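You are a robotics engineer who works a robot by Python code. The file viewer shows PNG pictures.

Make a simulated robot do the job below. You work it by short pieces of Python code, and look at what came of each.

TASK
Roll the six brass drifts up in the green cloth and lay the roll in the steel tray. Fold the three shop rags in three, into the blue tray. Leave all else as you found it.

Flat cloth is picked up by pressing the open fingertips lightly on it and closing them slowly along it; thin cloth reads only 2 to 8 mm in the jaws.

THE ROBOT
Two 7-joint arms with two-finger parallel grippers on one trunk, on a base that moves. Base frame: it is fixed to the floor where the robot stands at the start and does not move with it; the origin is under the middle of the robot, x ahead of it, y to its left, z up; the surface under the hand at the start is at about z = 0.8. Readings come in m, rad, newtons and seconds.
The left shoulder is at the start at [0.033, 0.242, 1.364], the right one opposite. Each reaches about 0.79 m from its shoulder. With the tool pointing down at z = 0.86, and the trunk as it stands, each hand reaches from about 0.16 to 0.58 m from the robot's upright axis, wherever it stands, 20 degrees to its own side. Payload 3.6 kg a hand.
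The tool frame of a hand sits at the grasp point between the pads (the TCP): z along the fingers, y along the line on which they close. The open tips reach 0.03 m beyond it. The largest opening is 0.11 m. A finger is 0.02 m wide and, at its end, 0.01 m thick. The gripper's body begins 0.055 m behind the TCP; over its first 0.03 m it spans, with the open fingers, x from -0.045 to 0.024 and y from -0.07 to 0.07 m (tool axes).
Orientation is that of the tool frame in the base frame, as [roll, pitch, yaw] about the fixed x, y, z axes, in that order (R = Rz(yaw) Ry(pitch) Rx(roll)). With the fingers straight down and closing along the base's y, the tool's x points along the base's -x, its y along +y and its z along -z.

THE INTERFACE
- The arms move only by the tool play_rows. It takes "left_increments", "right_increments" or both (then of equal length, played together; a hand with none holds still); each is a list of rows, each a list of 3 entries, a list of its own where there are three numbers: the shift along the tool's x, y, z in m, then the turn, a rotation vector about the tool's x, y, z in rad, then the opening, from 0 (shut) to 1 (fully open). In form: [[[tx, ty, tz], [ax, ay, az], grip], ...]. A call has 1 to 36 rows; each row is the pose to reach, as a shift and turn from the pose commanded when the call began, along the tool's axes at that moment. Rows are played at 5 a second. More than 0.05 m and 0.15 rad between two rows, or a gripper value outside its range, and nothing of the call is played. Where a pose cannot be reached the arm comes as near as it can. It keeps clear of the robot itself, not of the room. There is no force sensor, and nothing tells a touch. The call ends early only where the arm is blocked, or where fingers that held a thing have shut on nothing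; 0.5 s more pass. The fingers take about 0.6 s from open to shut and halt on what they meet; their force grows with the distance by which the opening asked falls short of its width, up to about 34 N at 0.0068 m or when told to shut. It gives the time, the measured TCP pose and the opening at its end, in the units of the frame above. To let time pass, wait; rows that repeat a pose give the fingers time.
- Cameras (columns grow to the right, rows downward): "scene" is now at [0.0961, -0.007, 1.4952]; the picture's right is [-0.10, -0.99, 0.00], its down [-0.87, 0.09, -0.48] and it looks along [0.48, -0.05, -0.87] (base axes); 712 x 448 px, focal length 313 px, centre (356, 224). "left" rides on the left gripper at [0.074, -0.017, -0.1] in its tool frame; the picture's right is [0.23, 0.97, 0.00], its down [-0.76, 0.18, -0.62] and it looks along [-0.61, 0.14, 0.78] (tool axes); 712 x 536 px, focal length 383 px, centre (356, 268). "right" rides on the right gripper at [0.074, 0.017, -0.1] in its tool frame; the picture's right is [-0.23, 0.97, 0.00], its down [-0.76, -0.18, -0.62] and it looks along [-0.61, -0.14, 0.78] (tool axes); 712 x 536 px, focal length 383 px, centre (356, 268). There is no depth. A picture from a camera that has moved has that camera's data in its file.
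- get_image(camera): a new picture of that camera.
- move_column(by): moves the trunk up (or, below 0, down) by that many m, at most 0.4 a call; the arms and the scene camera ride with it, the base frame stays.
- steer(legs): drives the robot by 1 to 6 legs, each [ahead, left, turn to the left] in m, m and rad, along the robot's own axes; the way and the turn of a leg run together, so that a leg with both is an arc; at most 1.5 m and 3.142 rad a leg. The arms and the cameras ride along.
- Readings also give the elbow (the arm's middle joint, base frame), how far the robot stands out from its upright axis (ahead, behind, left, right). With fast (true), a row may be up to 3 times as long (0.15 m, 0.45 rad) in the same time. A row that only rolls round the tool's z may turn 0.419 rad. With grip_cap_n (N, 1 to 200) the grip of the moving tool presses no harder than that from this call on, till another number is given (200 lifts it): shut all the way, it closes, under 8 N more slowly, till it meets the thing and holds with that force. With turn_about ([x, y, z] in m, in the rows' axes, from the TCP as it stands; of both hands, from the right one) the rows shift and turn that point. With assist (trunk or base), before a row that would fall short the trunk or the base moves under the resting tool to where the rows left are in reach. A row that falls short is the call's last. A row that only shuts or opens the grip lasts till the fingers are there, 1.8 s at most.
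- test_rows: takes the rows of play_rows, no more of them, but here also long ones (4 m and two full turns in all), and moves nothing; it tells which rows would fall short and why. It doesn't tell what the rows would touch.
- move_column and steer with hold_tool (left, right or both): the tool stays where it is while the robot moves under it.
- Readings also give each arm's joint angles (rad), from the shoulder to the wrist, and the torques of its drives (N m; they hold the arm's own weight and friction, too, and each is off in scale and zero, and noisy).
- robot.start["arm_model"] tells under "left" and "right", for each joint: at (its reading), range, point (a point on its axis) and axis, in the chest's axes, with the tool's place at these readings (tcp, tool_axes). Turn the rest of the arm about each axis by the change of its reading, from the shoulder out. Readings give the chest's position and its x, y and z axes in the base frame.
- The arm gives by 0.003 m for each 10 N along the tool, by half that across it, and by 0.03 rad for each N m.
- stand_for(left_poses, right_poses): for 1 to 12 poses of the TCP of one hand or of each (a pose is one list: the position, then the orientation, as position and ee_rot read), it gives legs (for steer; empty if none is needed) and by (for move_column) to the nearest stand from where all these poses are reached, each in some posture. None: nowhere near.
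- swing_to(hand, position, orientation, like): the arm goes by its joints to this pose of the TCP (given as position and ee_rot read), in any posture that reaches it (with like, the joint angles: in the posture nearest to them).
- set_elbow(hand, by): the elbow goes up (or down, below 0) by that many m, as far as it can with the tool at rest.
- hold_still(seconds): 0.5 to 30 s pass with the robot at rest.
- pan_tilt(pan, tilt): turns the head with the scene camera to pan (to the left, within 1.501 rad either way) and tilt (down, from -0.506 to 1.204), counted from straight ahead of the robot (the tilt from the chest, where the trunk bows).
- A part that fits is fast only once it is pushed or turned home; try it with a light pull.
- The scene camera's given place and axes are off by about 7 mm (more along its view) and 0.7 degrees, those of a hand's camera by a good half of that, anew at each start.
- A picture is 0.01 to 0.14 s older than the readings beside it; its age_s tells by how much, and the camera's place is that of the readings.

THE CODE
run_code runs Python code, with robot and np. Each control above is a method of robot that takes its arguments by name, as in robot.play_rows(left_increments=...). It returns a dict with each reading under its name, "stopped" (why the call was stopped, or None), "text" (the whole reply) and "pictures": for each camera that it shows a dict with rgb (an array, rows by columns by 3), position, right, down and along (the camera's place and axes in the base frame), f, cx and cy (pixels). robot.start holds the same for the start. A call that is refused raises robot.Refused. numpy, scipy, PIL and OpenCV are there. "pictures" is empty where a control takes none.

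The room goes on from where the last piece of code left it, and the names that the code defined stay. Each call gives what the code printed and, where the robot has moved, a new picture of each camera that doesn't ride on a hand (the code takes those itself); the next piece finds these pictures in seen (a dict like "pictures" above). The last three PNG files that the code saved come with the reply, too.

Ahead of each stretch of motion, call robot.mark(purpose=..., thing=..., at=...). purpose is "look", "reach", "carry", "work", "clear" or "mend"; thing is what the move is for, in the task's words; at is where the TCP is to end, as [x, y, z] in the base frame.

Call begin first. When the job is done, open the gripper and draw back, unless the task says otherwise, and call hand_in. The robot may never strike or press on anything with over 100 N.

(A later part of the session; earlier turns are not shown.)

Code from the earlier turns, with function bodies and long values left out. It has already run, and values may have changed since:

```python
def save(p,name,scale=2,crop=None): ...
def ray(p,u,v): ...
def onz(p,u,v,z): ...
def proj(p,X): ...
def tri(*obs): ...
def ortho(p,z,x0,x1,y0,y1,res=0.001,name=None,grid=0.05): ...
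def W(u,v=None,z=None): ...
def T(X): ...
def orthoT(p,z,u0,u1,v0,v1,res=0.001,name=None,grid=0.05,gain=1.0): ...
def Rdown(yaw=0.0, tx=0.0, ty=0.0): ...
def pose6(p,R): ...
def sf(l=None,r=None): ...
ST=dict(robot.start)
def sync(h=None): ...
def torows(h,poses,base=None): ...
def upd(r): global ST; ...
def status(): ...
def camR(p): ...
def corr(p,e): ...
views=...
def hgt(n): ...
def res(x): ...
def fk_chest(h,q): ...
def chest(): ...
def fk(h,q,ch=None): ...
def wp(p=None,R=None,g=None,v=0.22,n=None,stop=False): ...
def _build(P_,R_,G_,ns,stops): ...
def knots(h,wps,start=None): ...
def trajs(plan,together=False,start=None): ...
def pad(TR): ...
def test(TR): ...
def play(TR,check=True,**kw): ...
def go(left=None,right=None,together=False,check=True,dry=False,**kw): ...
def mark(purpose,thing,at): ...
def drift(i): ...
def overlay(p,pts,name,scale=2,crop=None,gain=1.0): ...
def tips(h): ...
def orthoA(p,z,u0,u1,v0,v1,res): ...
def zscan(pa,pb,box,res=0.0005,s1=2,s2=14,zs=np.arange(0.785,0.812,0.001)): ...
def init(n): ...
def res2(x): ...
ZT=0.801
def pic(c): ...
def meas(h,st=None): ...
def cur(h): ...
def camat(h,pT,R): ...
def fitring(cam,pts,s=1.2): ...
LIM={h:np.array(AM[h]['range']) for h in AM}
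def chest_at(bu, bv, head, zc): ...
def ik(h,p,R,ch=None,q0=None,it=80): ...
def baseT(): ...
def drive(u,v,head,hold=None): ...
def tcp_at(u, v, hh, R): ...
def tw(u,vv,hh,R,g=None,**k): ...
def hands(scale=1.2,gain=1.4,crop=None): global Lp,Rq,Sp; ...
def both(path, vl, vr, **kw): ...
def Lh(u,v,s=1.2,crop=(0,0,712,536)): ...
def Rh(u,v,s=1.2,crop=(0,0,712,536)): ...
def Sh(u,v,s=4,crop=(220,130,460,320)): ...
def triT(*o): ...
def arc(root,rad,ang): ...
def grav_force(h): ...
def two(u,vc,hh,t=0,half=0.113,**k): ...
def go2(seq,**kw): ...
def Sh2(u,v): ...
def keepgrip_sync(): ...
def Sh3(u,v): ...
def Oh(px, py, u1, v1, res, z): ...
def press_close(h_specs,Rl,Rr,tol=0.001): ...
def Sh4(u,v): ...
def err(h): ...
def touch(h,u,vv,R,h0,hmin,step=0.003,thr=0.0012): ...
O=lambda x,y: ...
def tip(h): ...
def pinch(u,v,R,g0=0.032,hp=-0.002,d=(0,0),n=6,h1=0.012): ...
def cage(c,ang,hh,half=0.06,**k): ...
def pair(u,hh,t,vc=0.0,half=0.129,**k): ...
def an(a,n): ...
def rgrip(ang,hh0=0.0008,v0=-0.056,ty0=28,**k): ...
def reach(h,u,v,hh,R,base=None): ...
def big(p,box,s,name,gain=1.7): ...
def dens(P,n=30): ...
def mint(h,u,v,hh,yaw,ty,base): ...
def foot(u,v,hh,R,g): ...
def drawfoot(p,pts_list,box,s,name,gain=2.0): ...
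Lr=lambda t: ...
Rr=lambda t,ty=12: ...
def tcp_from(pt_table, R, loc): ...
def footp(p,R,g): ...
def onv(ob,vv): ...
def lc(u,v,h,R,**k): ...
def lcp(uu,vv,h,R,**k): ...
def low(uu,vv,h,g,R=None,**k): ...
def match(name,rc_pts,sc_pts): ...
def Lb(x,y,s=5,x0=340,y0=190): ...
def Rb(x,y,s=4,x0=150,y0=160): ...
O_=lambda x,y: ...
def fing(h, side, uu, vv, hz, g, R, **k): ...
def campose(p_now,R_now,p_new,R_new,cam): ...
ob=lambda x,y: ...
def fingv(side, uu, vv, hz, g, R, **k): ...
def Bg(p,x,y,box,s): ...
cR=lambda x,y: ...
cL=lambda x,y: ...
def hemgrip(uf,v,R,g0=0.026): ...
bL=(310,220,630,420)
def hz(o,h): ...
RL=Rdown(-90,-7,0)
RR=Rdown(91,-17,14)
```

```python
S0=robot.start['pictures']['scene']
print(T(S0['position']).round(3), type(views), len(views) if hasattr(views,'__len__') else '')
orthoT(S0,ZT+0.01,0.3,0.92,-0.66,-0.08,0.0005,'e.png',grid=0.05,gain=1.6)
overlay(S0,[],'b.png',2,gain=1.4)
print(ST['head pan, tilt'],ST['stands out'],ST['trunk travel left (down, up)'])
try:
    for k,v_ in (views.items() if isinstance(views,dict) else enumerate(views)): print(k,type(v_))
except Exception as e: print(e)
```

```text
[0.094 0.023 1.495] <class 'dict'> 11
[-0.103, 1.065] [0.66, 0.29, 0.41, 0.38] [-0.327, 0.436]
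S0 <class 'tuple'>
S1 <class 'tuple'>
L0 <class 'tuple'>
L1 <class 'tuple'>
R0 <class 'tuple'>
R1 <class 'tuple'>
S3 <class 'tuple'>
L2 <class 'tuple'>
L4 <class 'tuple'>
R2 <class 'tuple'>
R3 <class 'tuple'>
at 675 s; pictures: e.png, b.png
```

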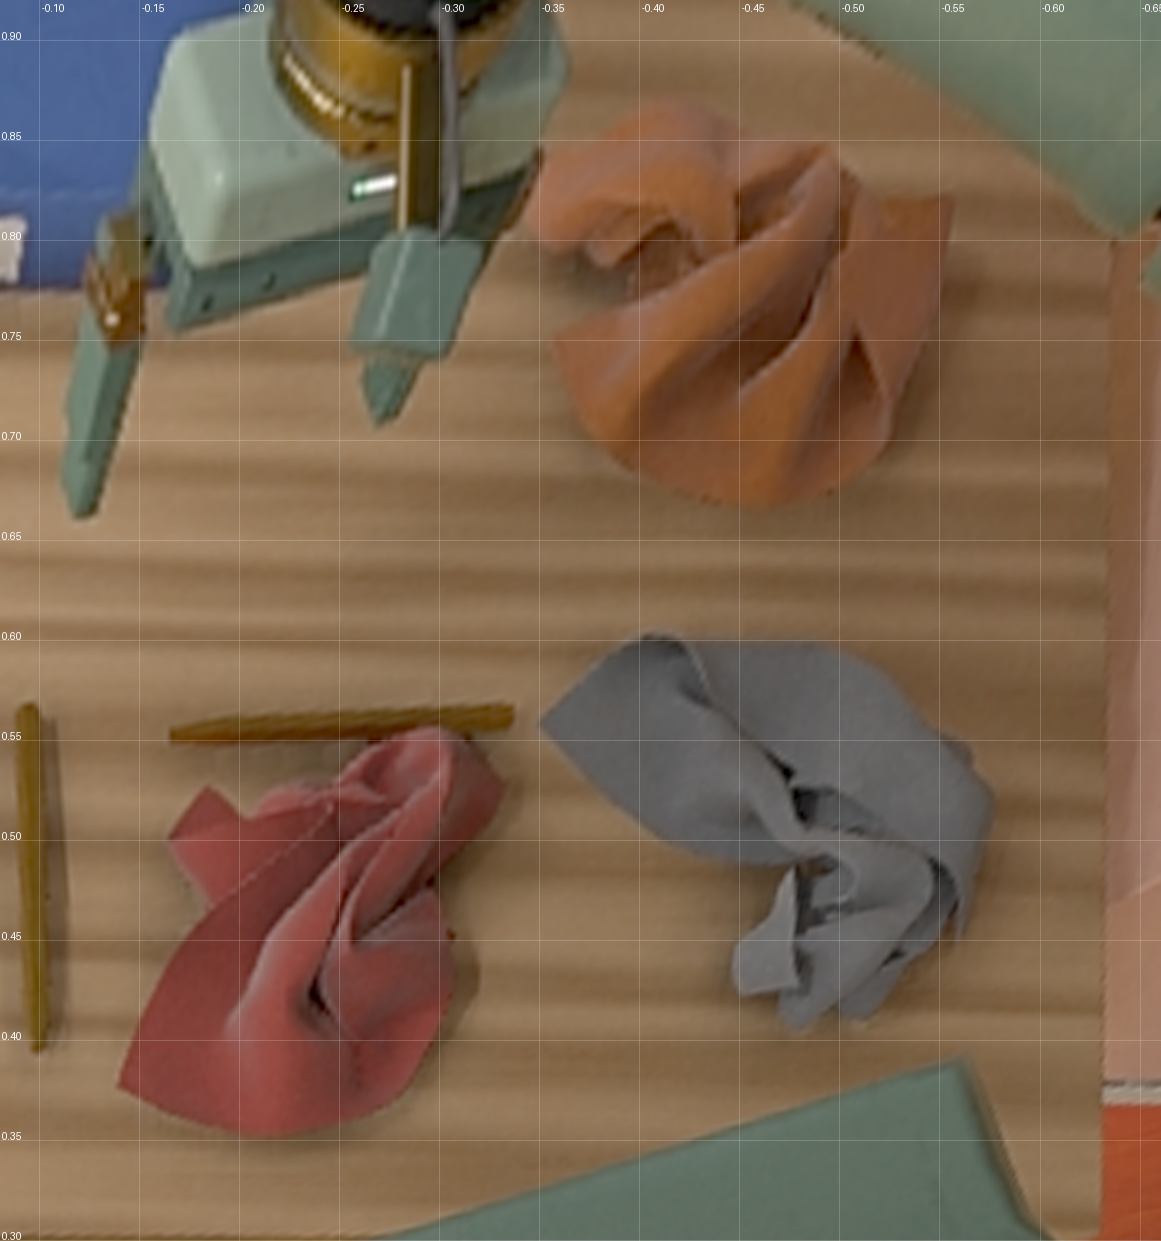

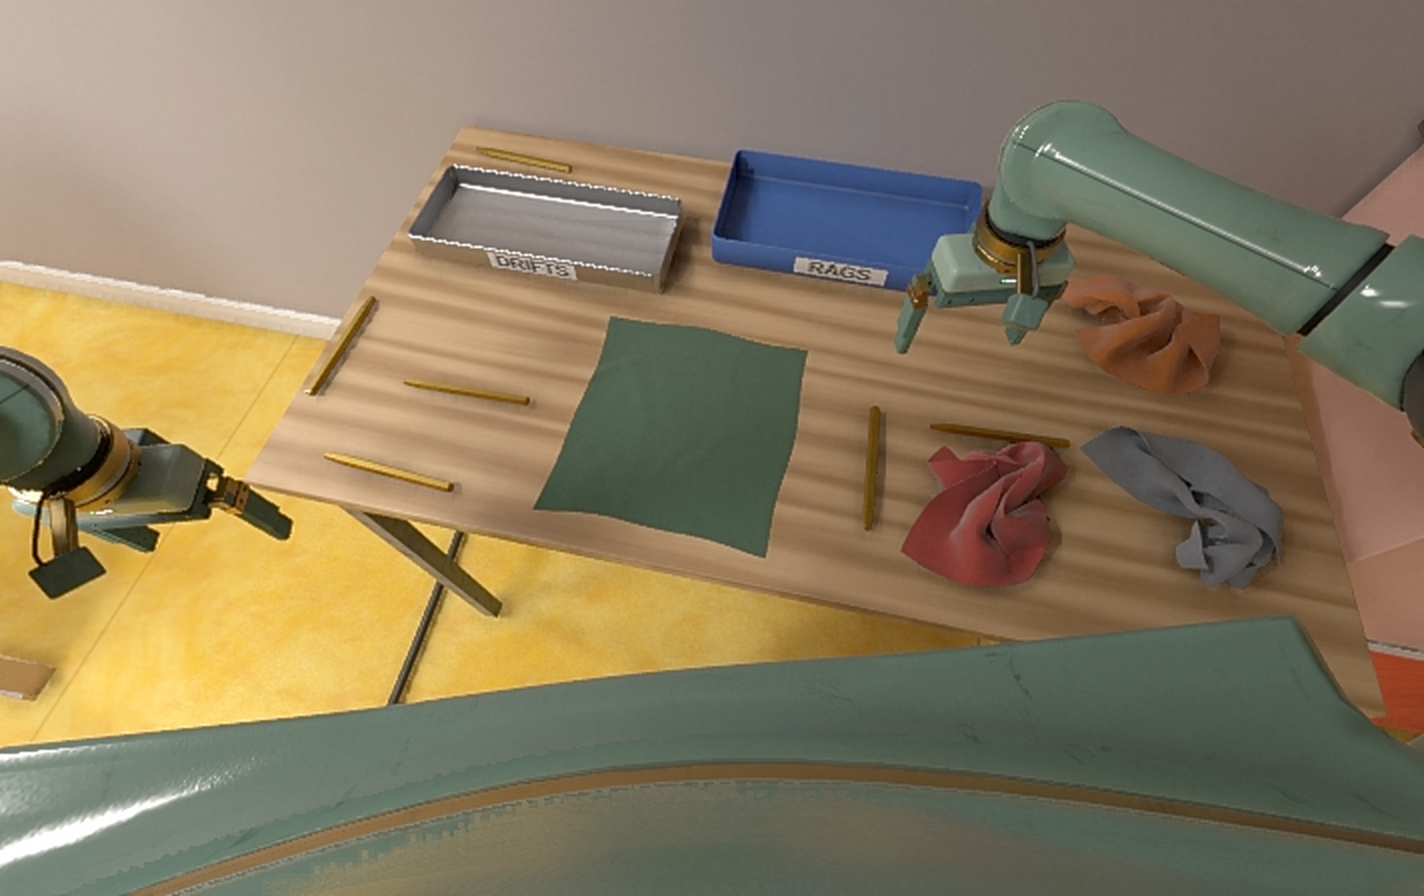

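```python
print(LIM)
for bu in (0.09,0.11,0.13):
    B=(bu,-0.04,0.0)
    print('base',bu)
    for u,hh,t in ((0.35,0.0,0),(0.38,0.0,0),(0.38,0.0,20),(0.41,0.0,0),(0.45,0.1,0),(0.55,0.3,-40),(0.65,0.33,-45),(0.72,0.3,-45),(0.70,0.0,0),(0.74,0.0,-10),(0.82,0.01,-30),(0.85,0.01,-35),(0.87,0.01,-40)):
        o=[]
        for h,s in (('left',1),('right',-1)):
            q,e,_=reach(h,u,-0.03+s*0.14,hh,Rdown(-90*s,t,0),base=B); o.append((round(float(e),3),round(float(q[3]),2),round(float(q[5]),2)))
        print('  ',u,hh,t,o)
```

```text
{'left': array([[-1.15192,  2.96706],
       [-0.40143,  2.56563],
       [-2.56563,  2.56563],
       [ 0.03491,  2.51327],
       [-2.86234,  2.86234],
       [-2.86234,  2.86234],
       [-3.00197,  3.00197]]), 'right': array([[-1.15192,  2.96706],
       [-0.40143,  2.56563],
       [-2.56563,  2.56563],
       [ 0.03491,  2.51327],
       [-2.86234,  2.86234],
       [-2.86234,  2.86234],
       [-3.00197,  3.00197]])}
base 0.09
   0.35 0.0 0 [(0.0, 2.35, -2.47), (0.0, 2.32, -1.89)]
   0.38 0.0 0 [(0.0, 2.27, -2.45), (0.0, 2.24, -1.86)]
   0.38 0.0 20 [(0.0, 2.0, -2.5), (0.0, 1.98, -1.84)]
   0.41 0.0 0 [(0.0, 2.18, -2.44), (0.0, 2.16, -1.83)]
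   0.45 0.1 0 [(0.0, 2.22, -2.53), (0.0, 2.19, -1.94)]
   0.55 0.3 -40 [(0.0, 2.39, -2.65), (0.0, 2.36, -2.17)]
   0.65 0.33 -45 [(0.0, 2.06, -2.59), (0.0, 2.04, -2.02)]
   0.72 0.3 -45 [(0.0, 1.79, -2.23), (0.0, 1.77, -1.81)]
   0.7 0.0 0 [(0.0, 0.71, -1.88), (0.0, 0.66, -1.64)]
   0.74 0.0 -10 [(0.0, 0.67, -1.63), (0.0, 0.62, -1.43)]
   0.82 0.01 -30 [(0.0, 0.42, -1.05), (0.0, 0.28, -0.92)]
   0.85 0.01 -35 [(0.015, 0.12, -0.74), (0.019, 0.31, -0.76)]
   0.87 0.01 -40 [(0.024, 0.06, -0.58), (0.031, 0.31, -0.6)]
base 0.11
   0.35 0.0 0 [(0.0, 2.4, -2.47), (0.0, 2.37, -1.92)]
   0.38 0.0 0 [(0.0, 2.32, -2.46), (0.0, 2.3, -1.88)]
   0.38 0.0 20 [(0.0, 2.07, -2.48), (0.0, 2.05, -1.83)]
   0.41 0.0 0 [(0.0, 2.24, -2.45), (0.0, 2.22, -1.84)]
   0.45 0.1 0 [(0.0, 2.29, -2.53), (0.0, 2.26, -1.95)]
   0.55 0.3 -40 [(0.0, 2.46, -2.65), (0.0, 2.43, -2.2)]
   0.65 0.33 -45 [(0.0, 2.14, -2.63), (0.0, 2.11, -2.06)]
   0.72 0.3 -45 [(0.0, 1.88, -2.32), (0.0, 1.85, -1.86)]
   0.7 0.0 0 [(0.0, 0.91, -1.99), (0.0, 0.88, -1.67)]
   0.74 0.0 -10 [(0.0, 0.88, -1.75), (0.0, 0.85, -1.49)]
   0.82 0.01 -30 [(0.0, 0.74, -1.22), (0.0, 0.7, -1.07)]
   0.85 0.01 -35 [(0.0, 0.47, -0.96), (0.0, 0.38, -0.85)]
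   0.87 0.01 -40 [(0.003, 0.19, -0.68), (0.006, 0.2, -0.66)]
base 0.13
   0.35 0.0 0 [(0.0, 2.45, -2.48), (0.0, 2.42, -1.96)]
   0.38 0.0 0 [(0.0, 2.38, -2.47), (0.0, 2.35, -1.91)]
   0.38 0.0 20 [(0.0, 2.13, -2.47), (0.0, 2.11, -1.83)]
   0.41 0.0 0 [(0.0, 2.3, -2.46), (0.0, 2.27, -1.87)]
   0.45 0.1 0 [(0.0, 2.36, -2.52), (0.0, 2.33, -1.96)]
   0.55 0.3 -40 [(0.016, 2.48, -2.65), (0.004, 2.48, -2.23)]
   0.65 0.33 -45 [(0.0, 2.21, -2.65), (0.0, 2.19, -2.1)]
   0.72 0.3 -45 [(0.0, 1.96, -2.4), (0.0, 1.94, -1.91)]
   0.7 0.0 0 [(0.0, 1.07, -2.08), (0.0, 1.04, -1.7)]
   0.74 0.0 -10 [(0.0, 1.05, -1.83), (0.0, 1.02, -1.52)]
   0.82 0.01 -30 [(0.0, 0.93, -1.33), (0.0, 0.9, -1.15)]
   0.85 0.01 -35 [(0.0, 0.76, -1.12), (0.0, 0.72, -0.99)]
   0.87 0.01 -40 [(0.0, 0.65, -0.94), (0.0, 0.59, -0.84)]
at 675 s; pictures: none, as the robot has not moved
```

```python
b0=baseT(); du,dv=b0[0]-0.12,b0[1]+0.04
mark('reach','shop rags',(0.55,-0.30,1.0))
go(left=[tw(0.68,0.52,0.15,Rdown(-90,0,-4),g=0.03),tw(0.47+du,0.09+dv,0.16,Rdown(-90,0,0),g=0.034,stop=True)],
   right=[tw(0.70,0.16,0.16,Rdown(91,-8,10),g=0.03),tw(0.56+du,-0.33+dv,0.17,Rdown(90,0,0),g=0.034,stop=True)],together=True)
drive(0.12,-0.04,0.0)
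status(); hands()
orthoT(Sp,ZT+0.01,0.3,0.92,-0.66,0.2,0.0006,'e.png',grid=0.05,gain=1.6)
```

```text
left T [0.4703 0.0852 0.992 ] open 0.0331 err [0. 0. 0.] ang 0.0 q [1.255, 0.651, -1.204, 2.288, 2.243, -2.367, 0.86]
right T [ 0.5576 -0.3354  1.002 ] open 0.0335 err [0. 0. 0.] ang 0.0 q [1.445, 1.063, -1.325, 1.979, 2.138, -2.016, -0.012]
base T [ 0.123 -0.042] head -0.9 chest [ 0.167 -0.041  1.213] t 679.7
at 680 s; pictures: scene, h.png, e.png
```

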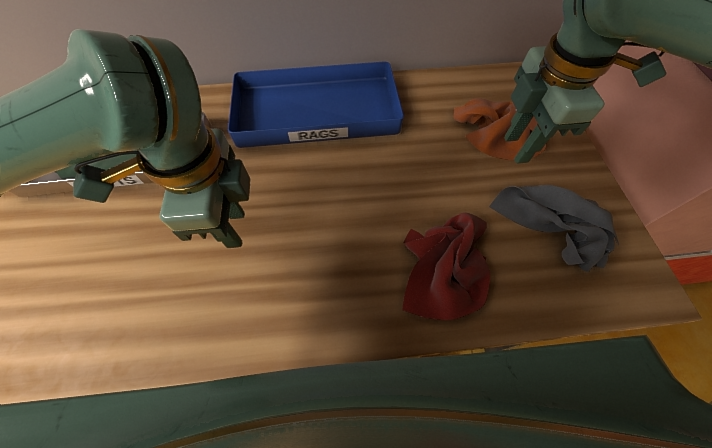

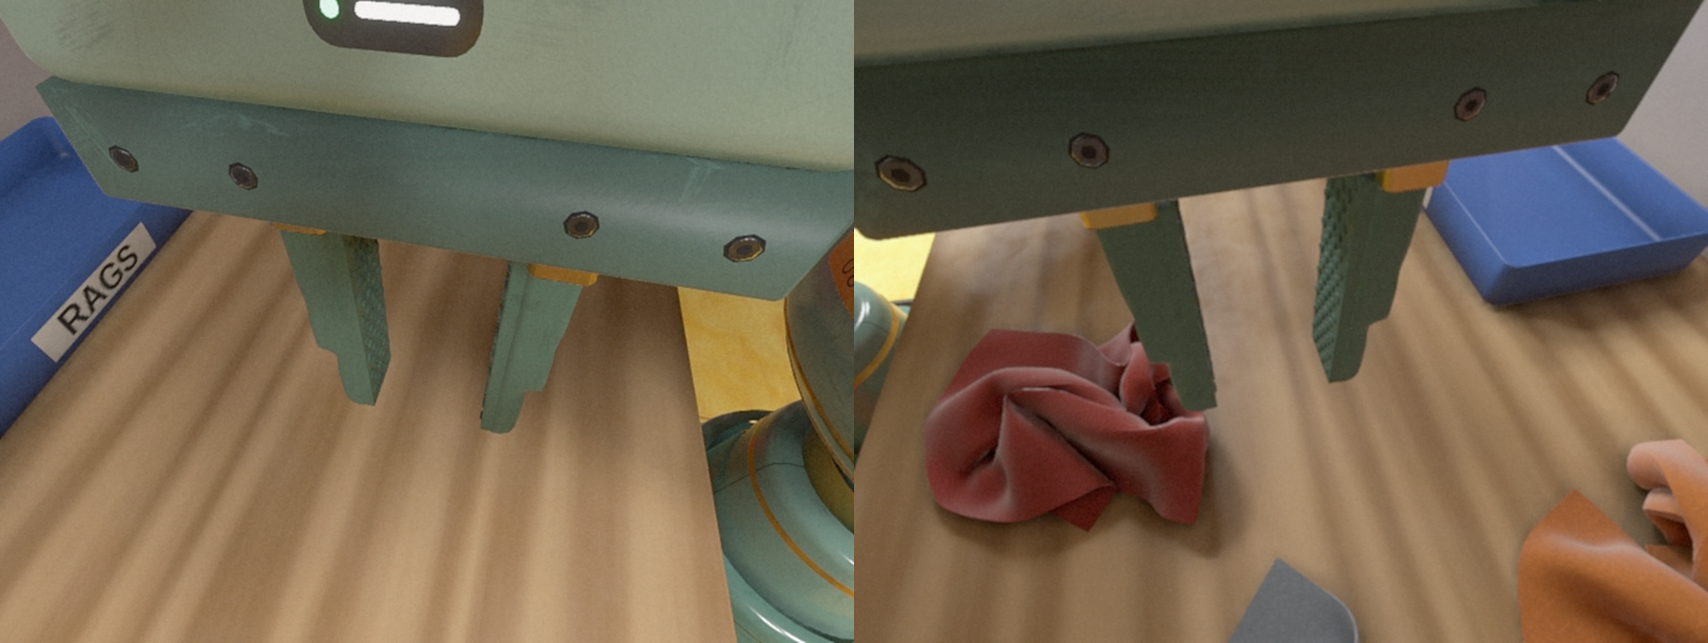

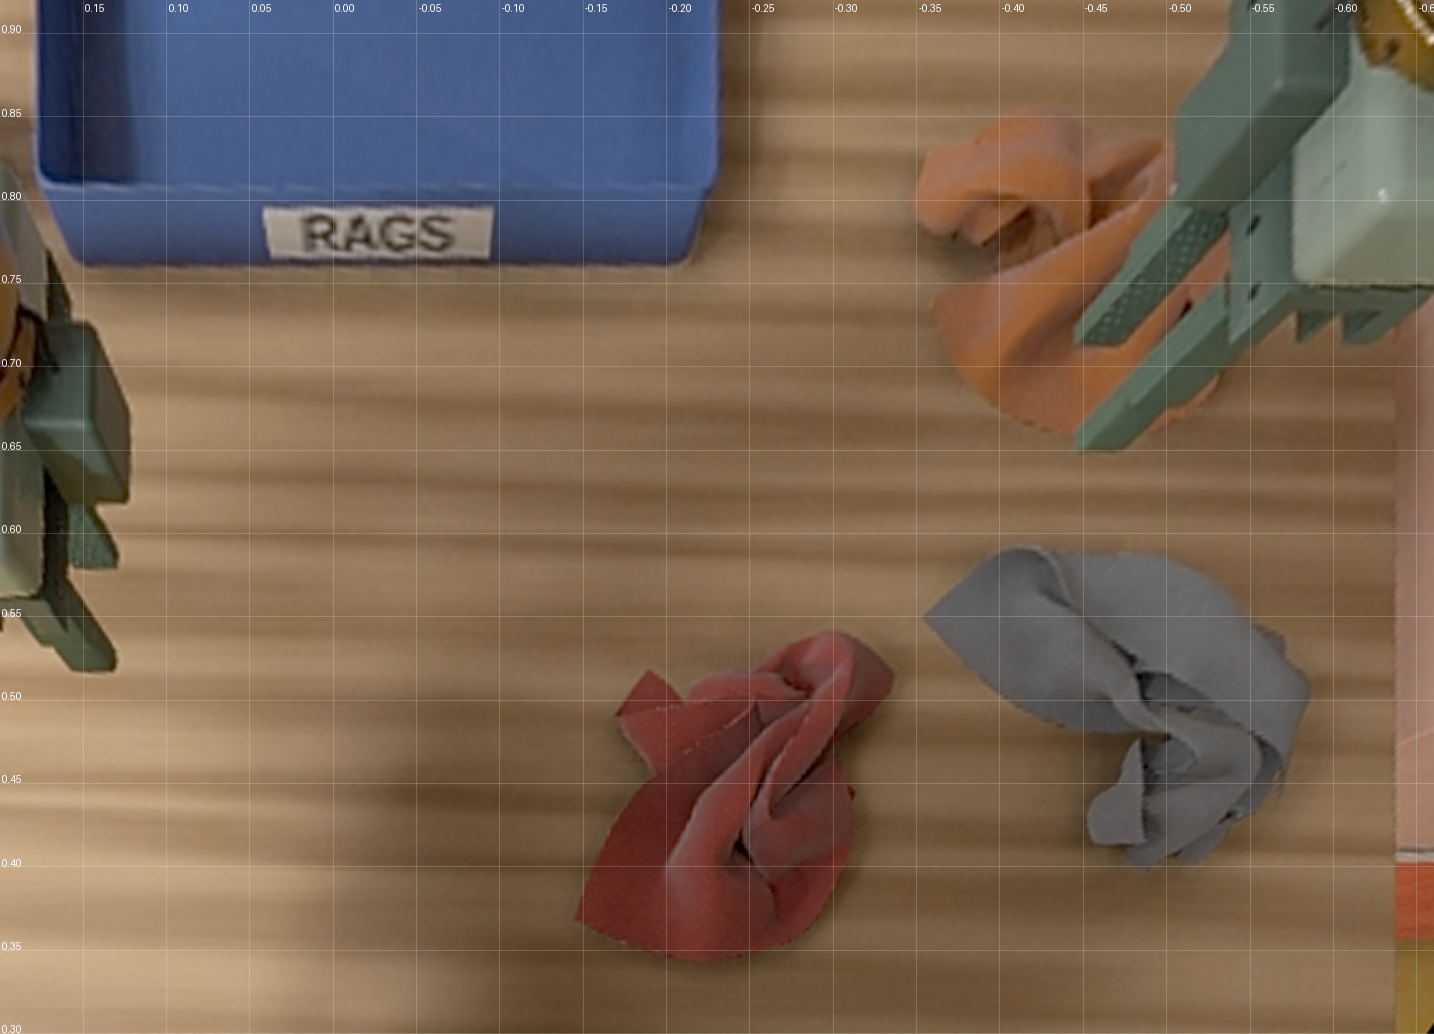

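```python
big(Rq,(40,250,320,460),5,'c.png',gain=2.2)
overlay(Sp,[],'b.png',10,crop=(390,200,510,330),gain=2.2)
big(Rq,(520,340,712,536),5,'d.png',gain=1.6)
```

```text
at 680 s; pictures: c.png, b.png, d.png
```

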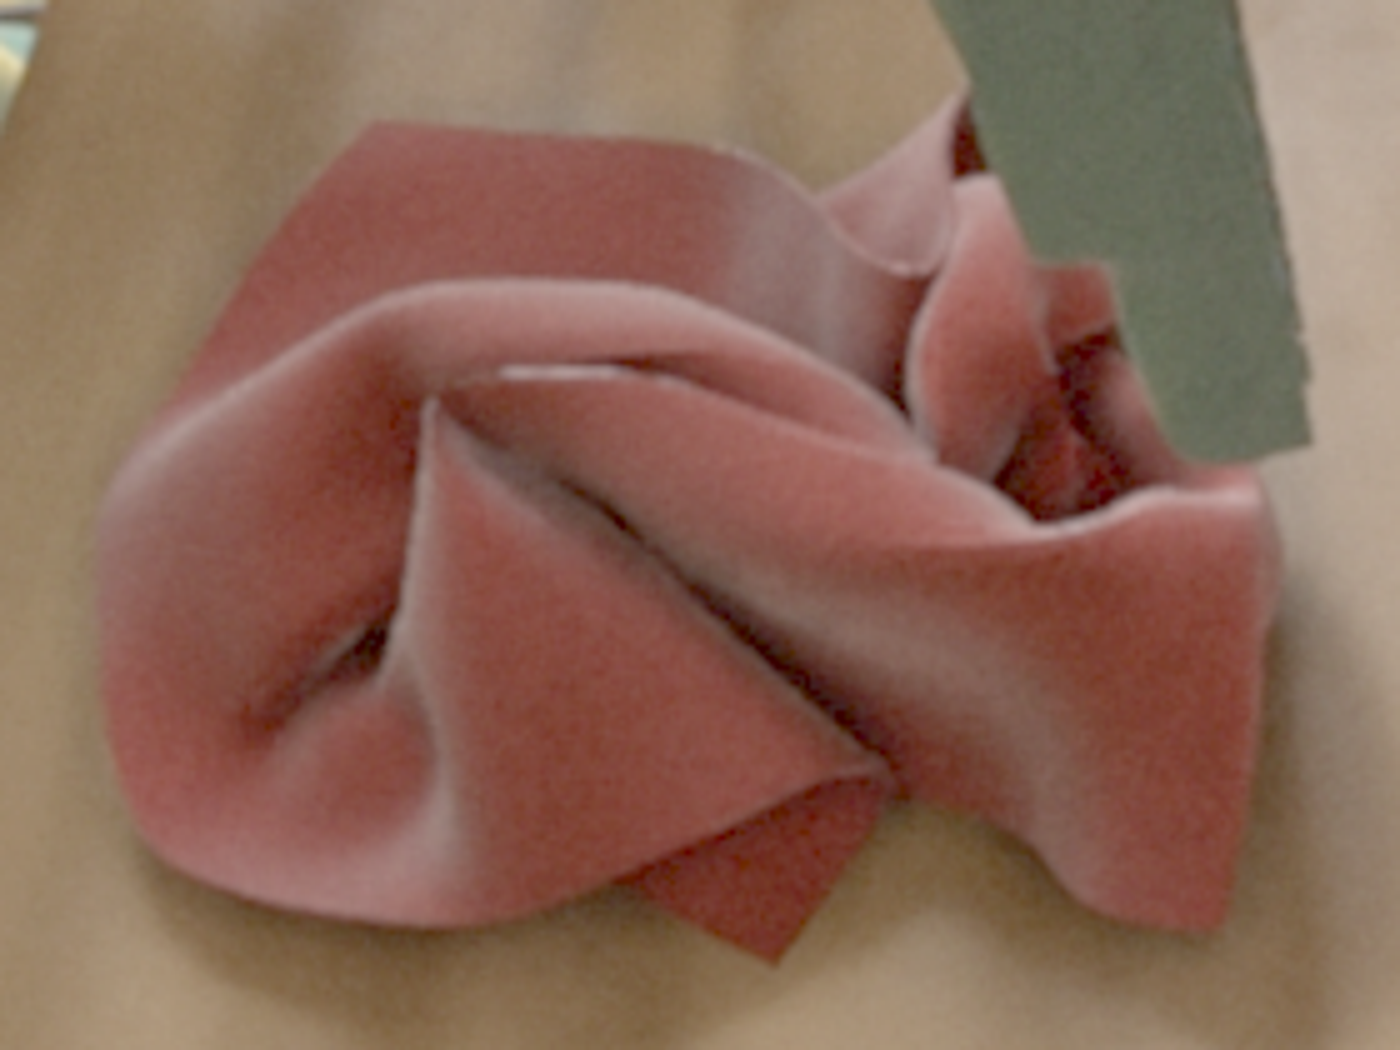

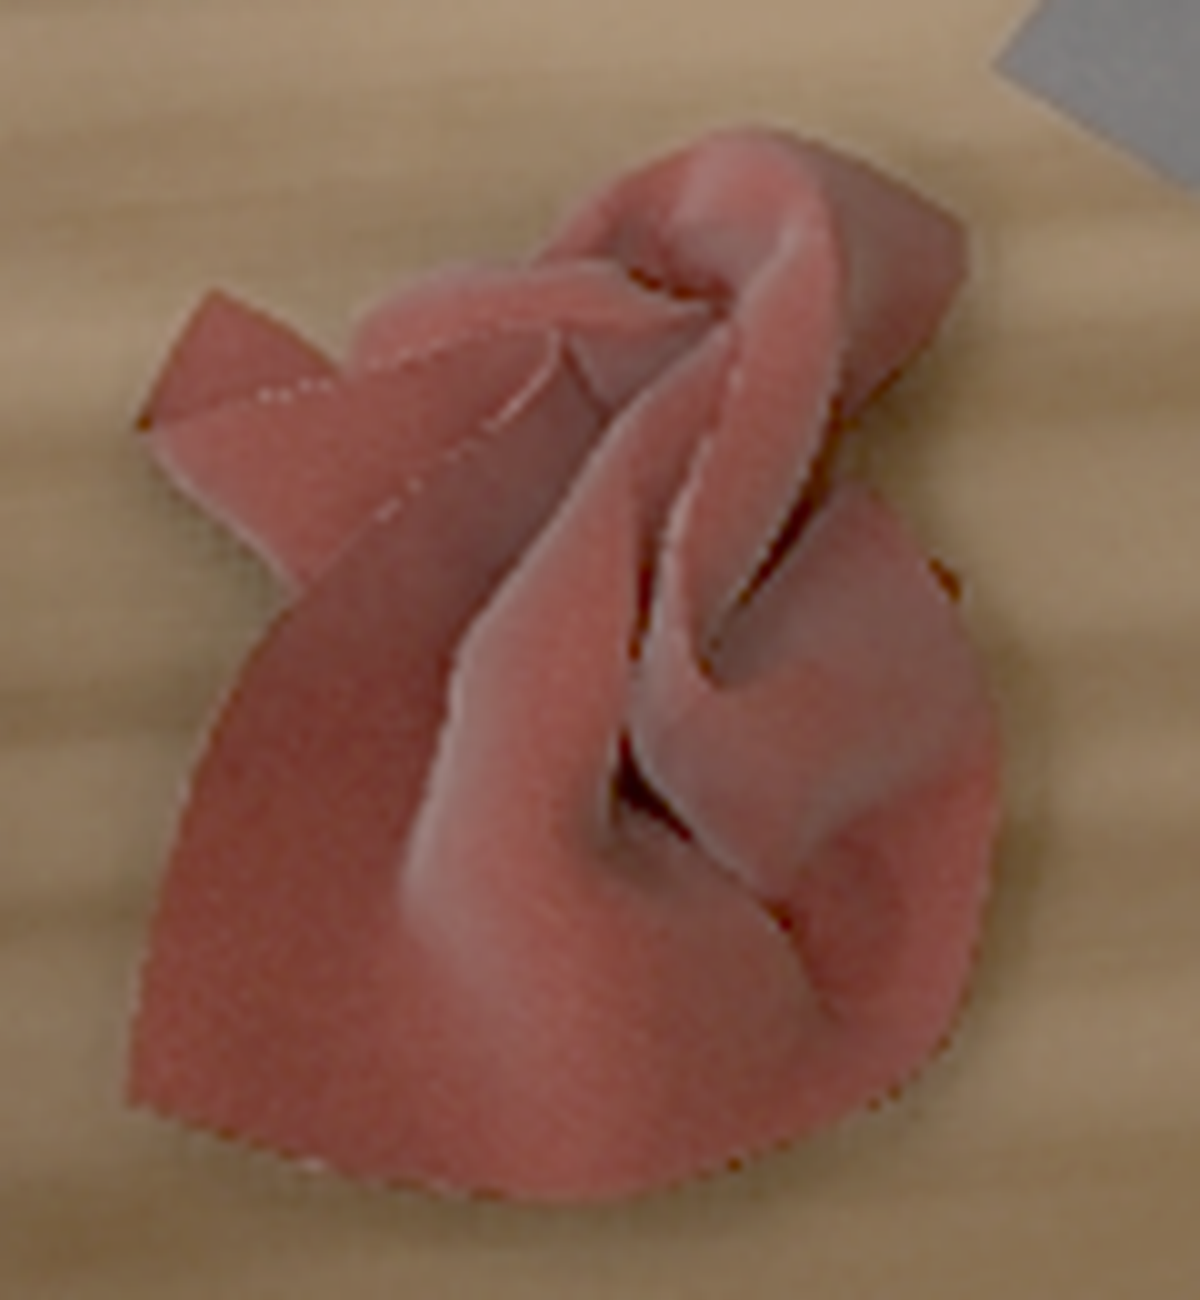

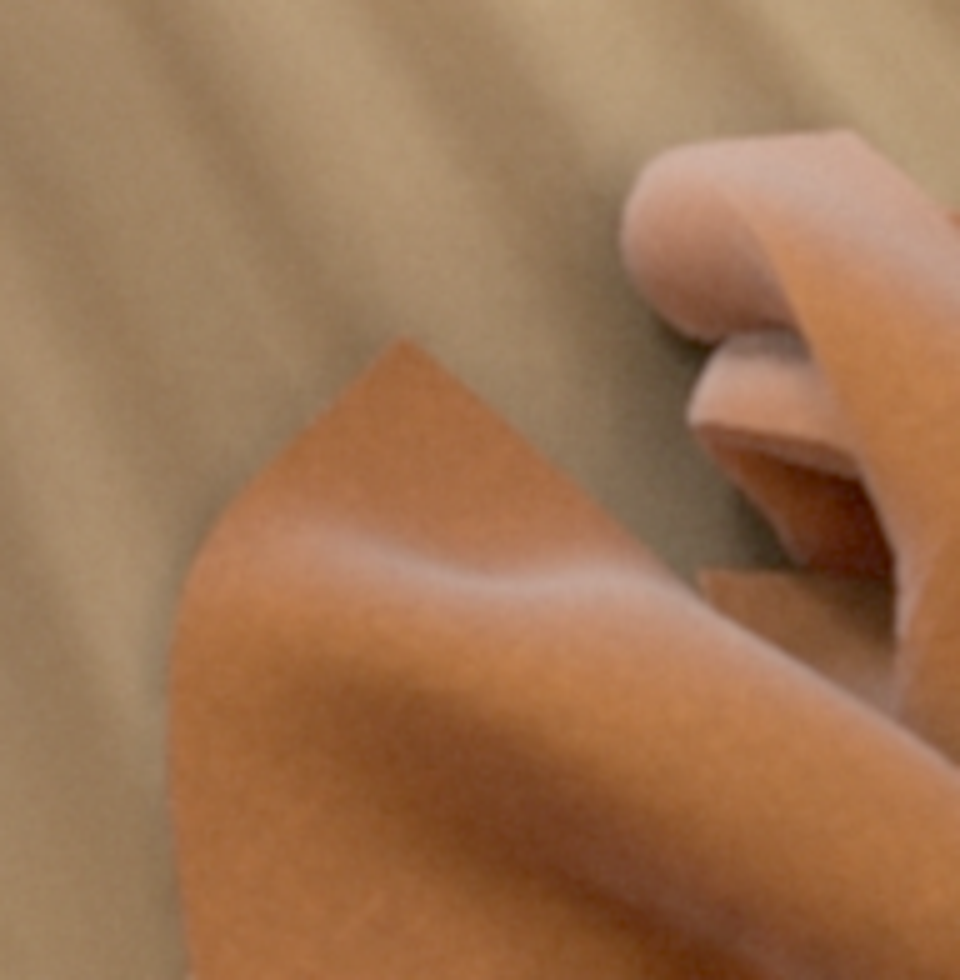

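```python
bR=(40,250,320,460)
cR=lambda x,y:Bg(Rq,x,y,bR,5); cS=lambda x,y:(Sp,390+x/10,200+y/10)
print('A',triT(cR(375,123),cS(128,1102)),hz(cR(375,123),0.002),hz(cS(128,1102),0.002))
print('C',triT(cR(778,965),cS(960,585)),hz(cR(778,965),0.002))
print('C edge near',hz(cR(615,882),0.002),'fold',triT(cR(885,772),cS(850,482)))
print('overhang',triT(cR(700,845),cS(985,690)),triT(cR(440,928),cS(960,1010)))
print('peak',triT(cR(432,398),cS(625,725)))
print('D?',triT(cR(1222,930),cS(968,240)))
print('B',hz(cS(218,290),0.002),hz(cS(140,425),0.02))
```

```text
A (array([ 0.3703, -0.1451,  0.0054]), [0.9, 0.4]) [ 0.3691 -0.1414] [ 0.3703 -0.1463]
C (array([ 0.4473, -0.3165,  0.0009]), [1.2, 0.5]) [ 0.4484 -0.3162]
C edge near [ 0.4248 -0.2989] fold (array([ 0.4655, -0.2967,  0.0127]), [1.5, 0.6])
overhang (array([ 0.4312, -0.305 ,  0.0092]), [12.2, 4.8]) (array([ 0.3813, -0.2962, -0.0215]), [11.4, 4.6])
peak (array([ 0.4117, -0.2345,  0.0431]), [3.0, 1.2])
D? (array([ 0.511 , -0.3316,  0.0167]), [2.5, 0.9])
B [ 0.522  -0.1923] [ 0.4873 -0.1679]
at 680 s; pictures: none, as the robot has not moved
```

```python
RA=Rdown(-112,0,0)
mark('reach','red shop rag',(0.3735,-0.16,0.832))
Lw=[tw(0.385,-0.13,0.06,RA,g=0.028,v=0.25),tw(0.3735,-0.1595,0.02,RA,g=0.028,v=0.15,stop=True)]
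Rw=[tw(0.49,-0.375,0.12,Rdown(35,0,0),g=0.03),tw(0.465,-0.375,0.10,Rdown(5,0,5),g=0.03,stop=True)]
go(Lw,Rw,together=True)
status(); hands()
drawfoot(Lp,[(foot(0.3735,-0.1595,0.0,RA,0.028),(255,0,255))],(200,150,560,450),3.5,'c.png')
```

```text
left T [ 0.3736 -0.1589  0.8518] open 0.0273 err [ 0.1  0.6 -0.2] ang 0.006 q [0.84, -0.14, -1.47, 1.723, 1.616, -2.358, 0.632]
right T [ 0.4655 -0.3774  0.9322] open 0.0304 err [0.5 0.2 0.3] ang 0.006 q [1.264, 1.408, -1.44, 2.225, 1.861, -1.567, 1.18]
base T [ 0.123 -0.042] head -0.8 chest [ 0.166 -0.04   1.214] t 682.4
at 682 s; pictures: scene, h.png, c.png
```

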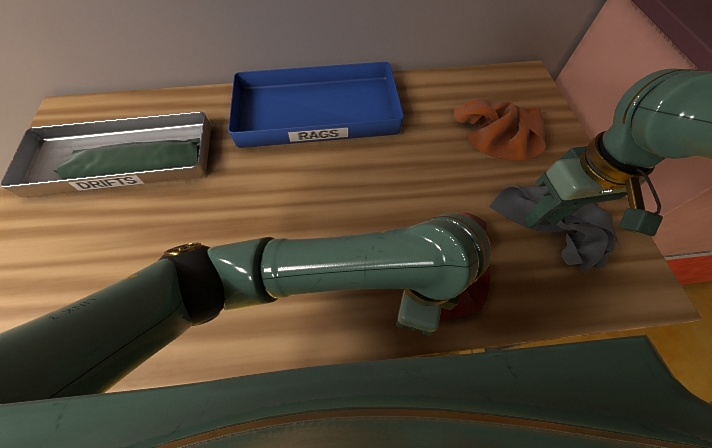

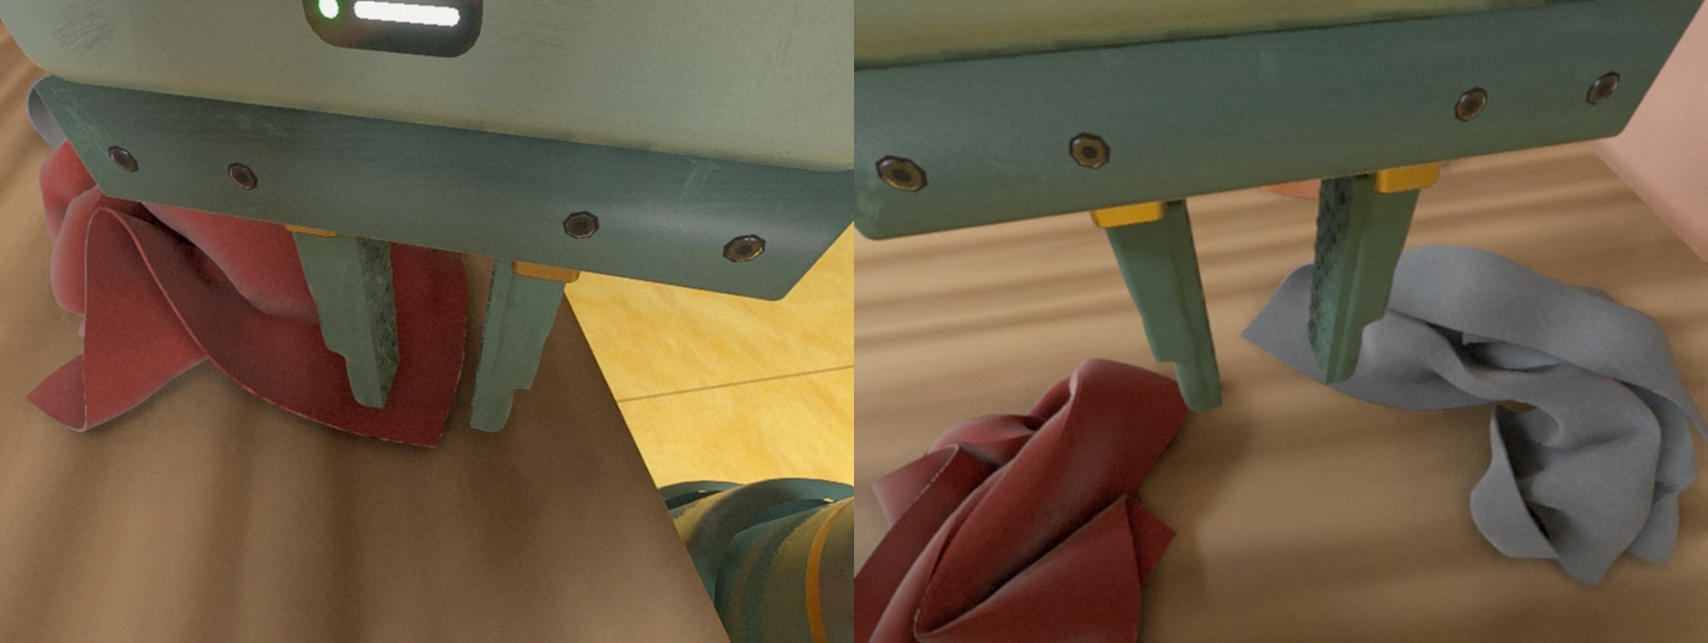

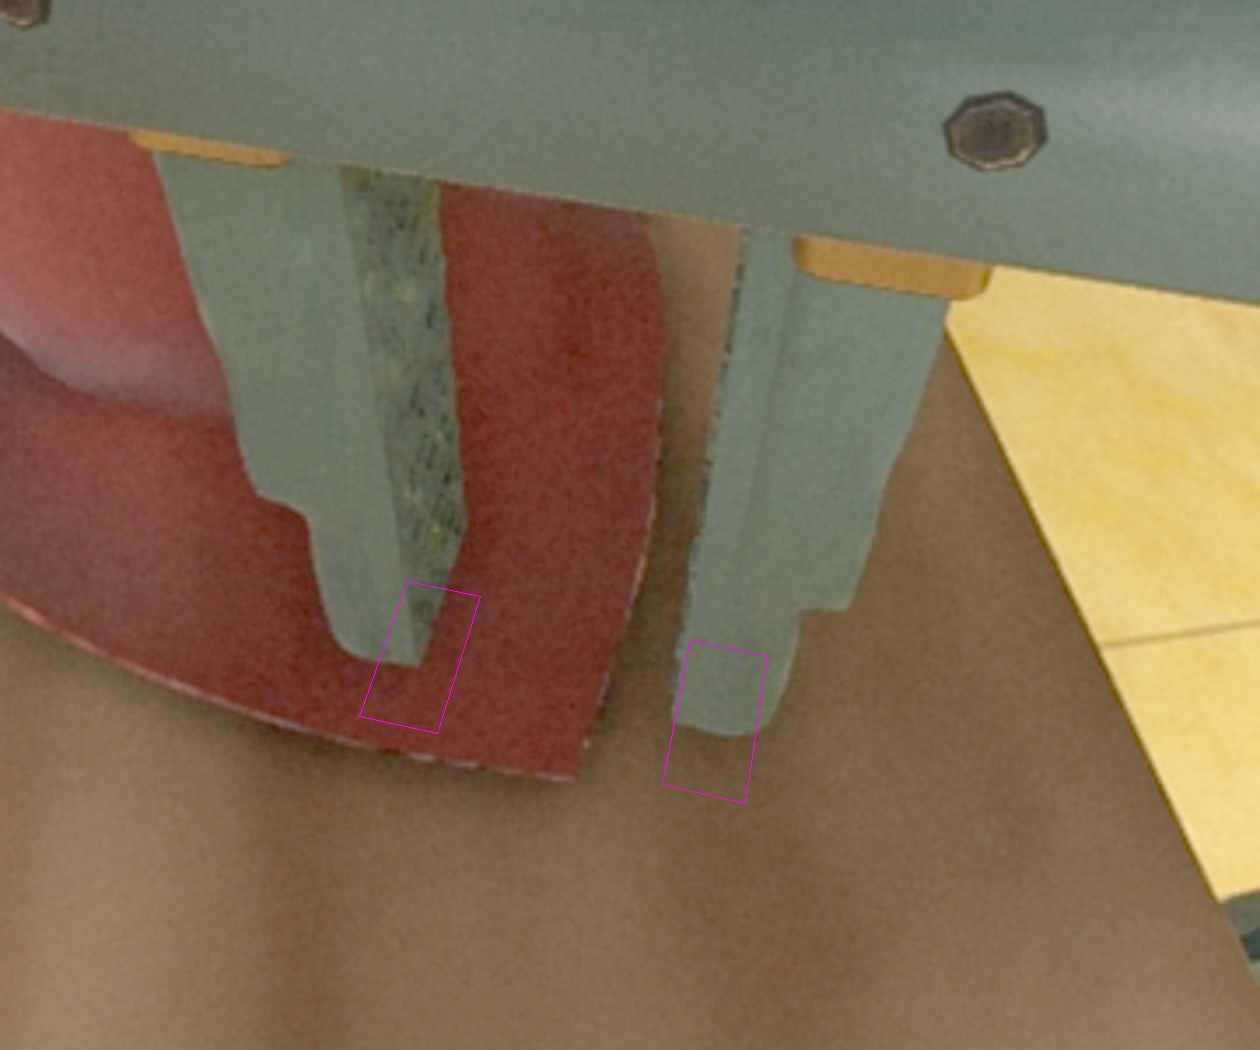

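```python
uA,vA=0.3753,-0.1602
go(left=[tw(uA,vA,-0.0012,RA,n=3,stop=True),tw(uA,vA,-0.0012,RA,g=0.004,n=5),tw(uA,vA,-0.0007,RA,g=0,n=2,stop=True)])
print(ST['left_opening']*0.11 if ST['left_opening']>0.12 else ST['left_opening'])
status()
mark('work','red shop rag',(0.42,-0.11,1.0))
if ST['left_opening']>0.0005:
    go(left=[tw(0.378,-0.15,0.05,RA,v=0.15),tw(0.415,-0.105,0.165,Rdown(-95,0,-8),v=0.18,stop=True)])
status(); hands()
```

```text
0.0016
left T [ 0.3754 -0.1603  0.8329] open 0.0016 err [ 0.1 -0.1  1.6] ang 0.007 q [0.798, -0.134, -1.47, 1.679, 1.52, -2.292, 0.541]
right T [ 0.4654 -0.3774  0.9322] open 0.0304 err [0.4 0.2 0.3] ang 0.008 q [1.265, 1.408, -1.44, 2.225, 1.861, -1.567, 1.178]
base T [ 0.123 -0.042] head -0.8 chest [ 0.166 -0.04   1.214] t 685.9
left T [ 0.4147 -0.1003  0.9985] open 0.0016 err [-0.3  0.6  0.4] ang 0.005 q [1.237, 0.066, -1.297, 2.087, 2.093, -2.358, 1.11]
right T [ 0.4651 -0.3774  0.932 ] open 0.0304 err [0.1 0.2 0.1] ang 0.008 q [1.264, 1.408, -1.44, 2.227, 1.859, -1.567, 1.178]
base T [ 0.123 -0.042] head -0.8 chest [ 0.166 -0.04   1.214] t 687.7
at 688 s; pictures: scene, h.png
```

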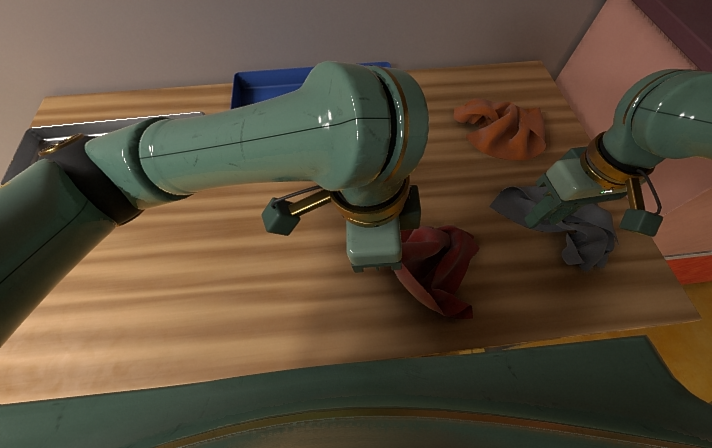

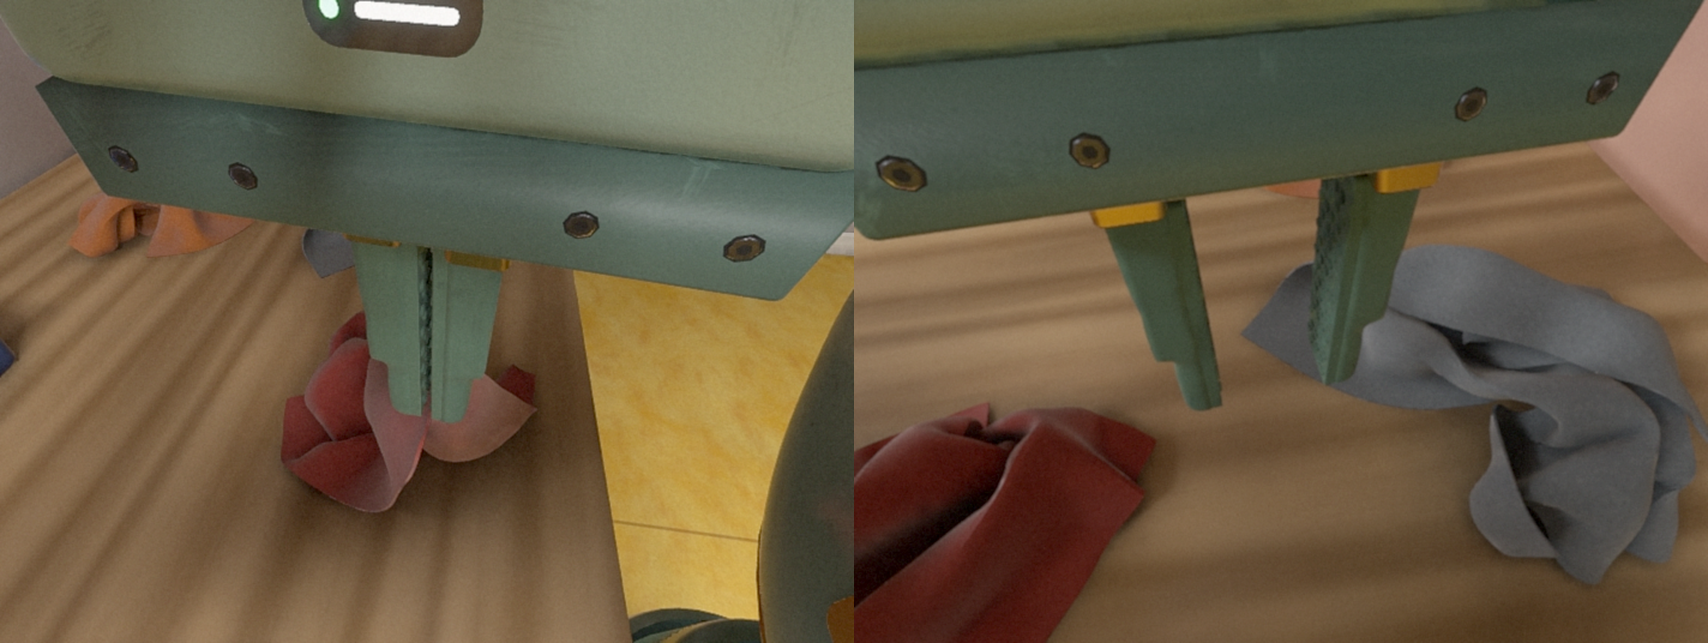

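```python
bL=(210,240,470,440); big(Lp,bL,5,'c.png',gain=2.0)
overlay(Sp,[],'b.png',10,crop=(380,210,500,330),gain=2.4)
big(Rq,(0,310,280,536),5,'d.png',gain=2.2)
```

```text
at 688 s; pictures: c.png, b.png, d.png
```

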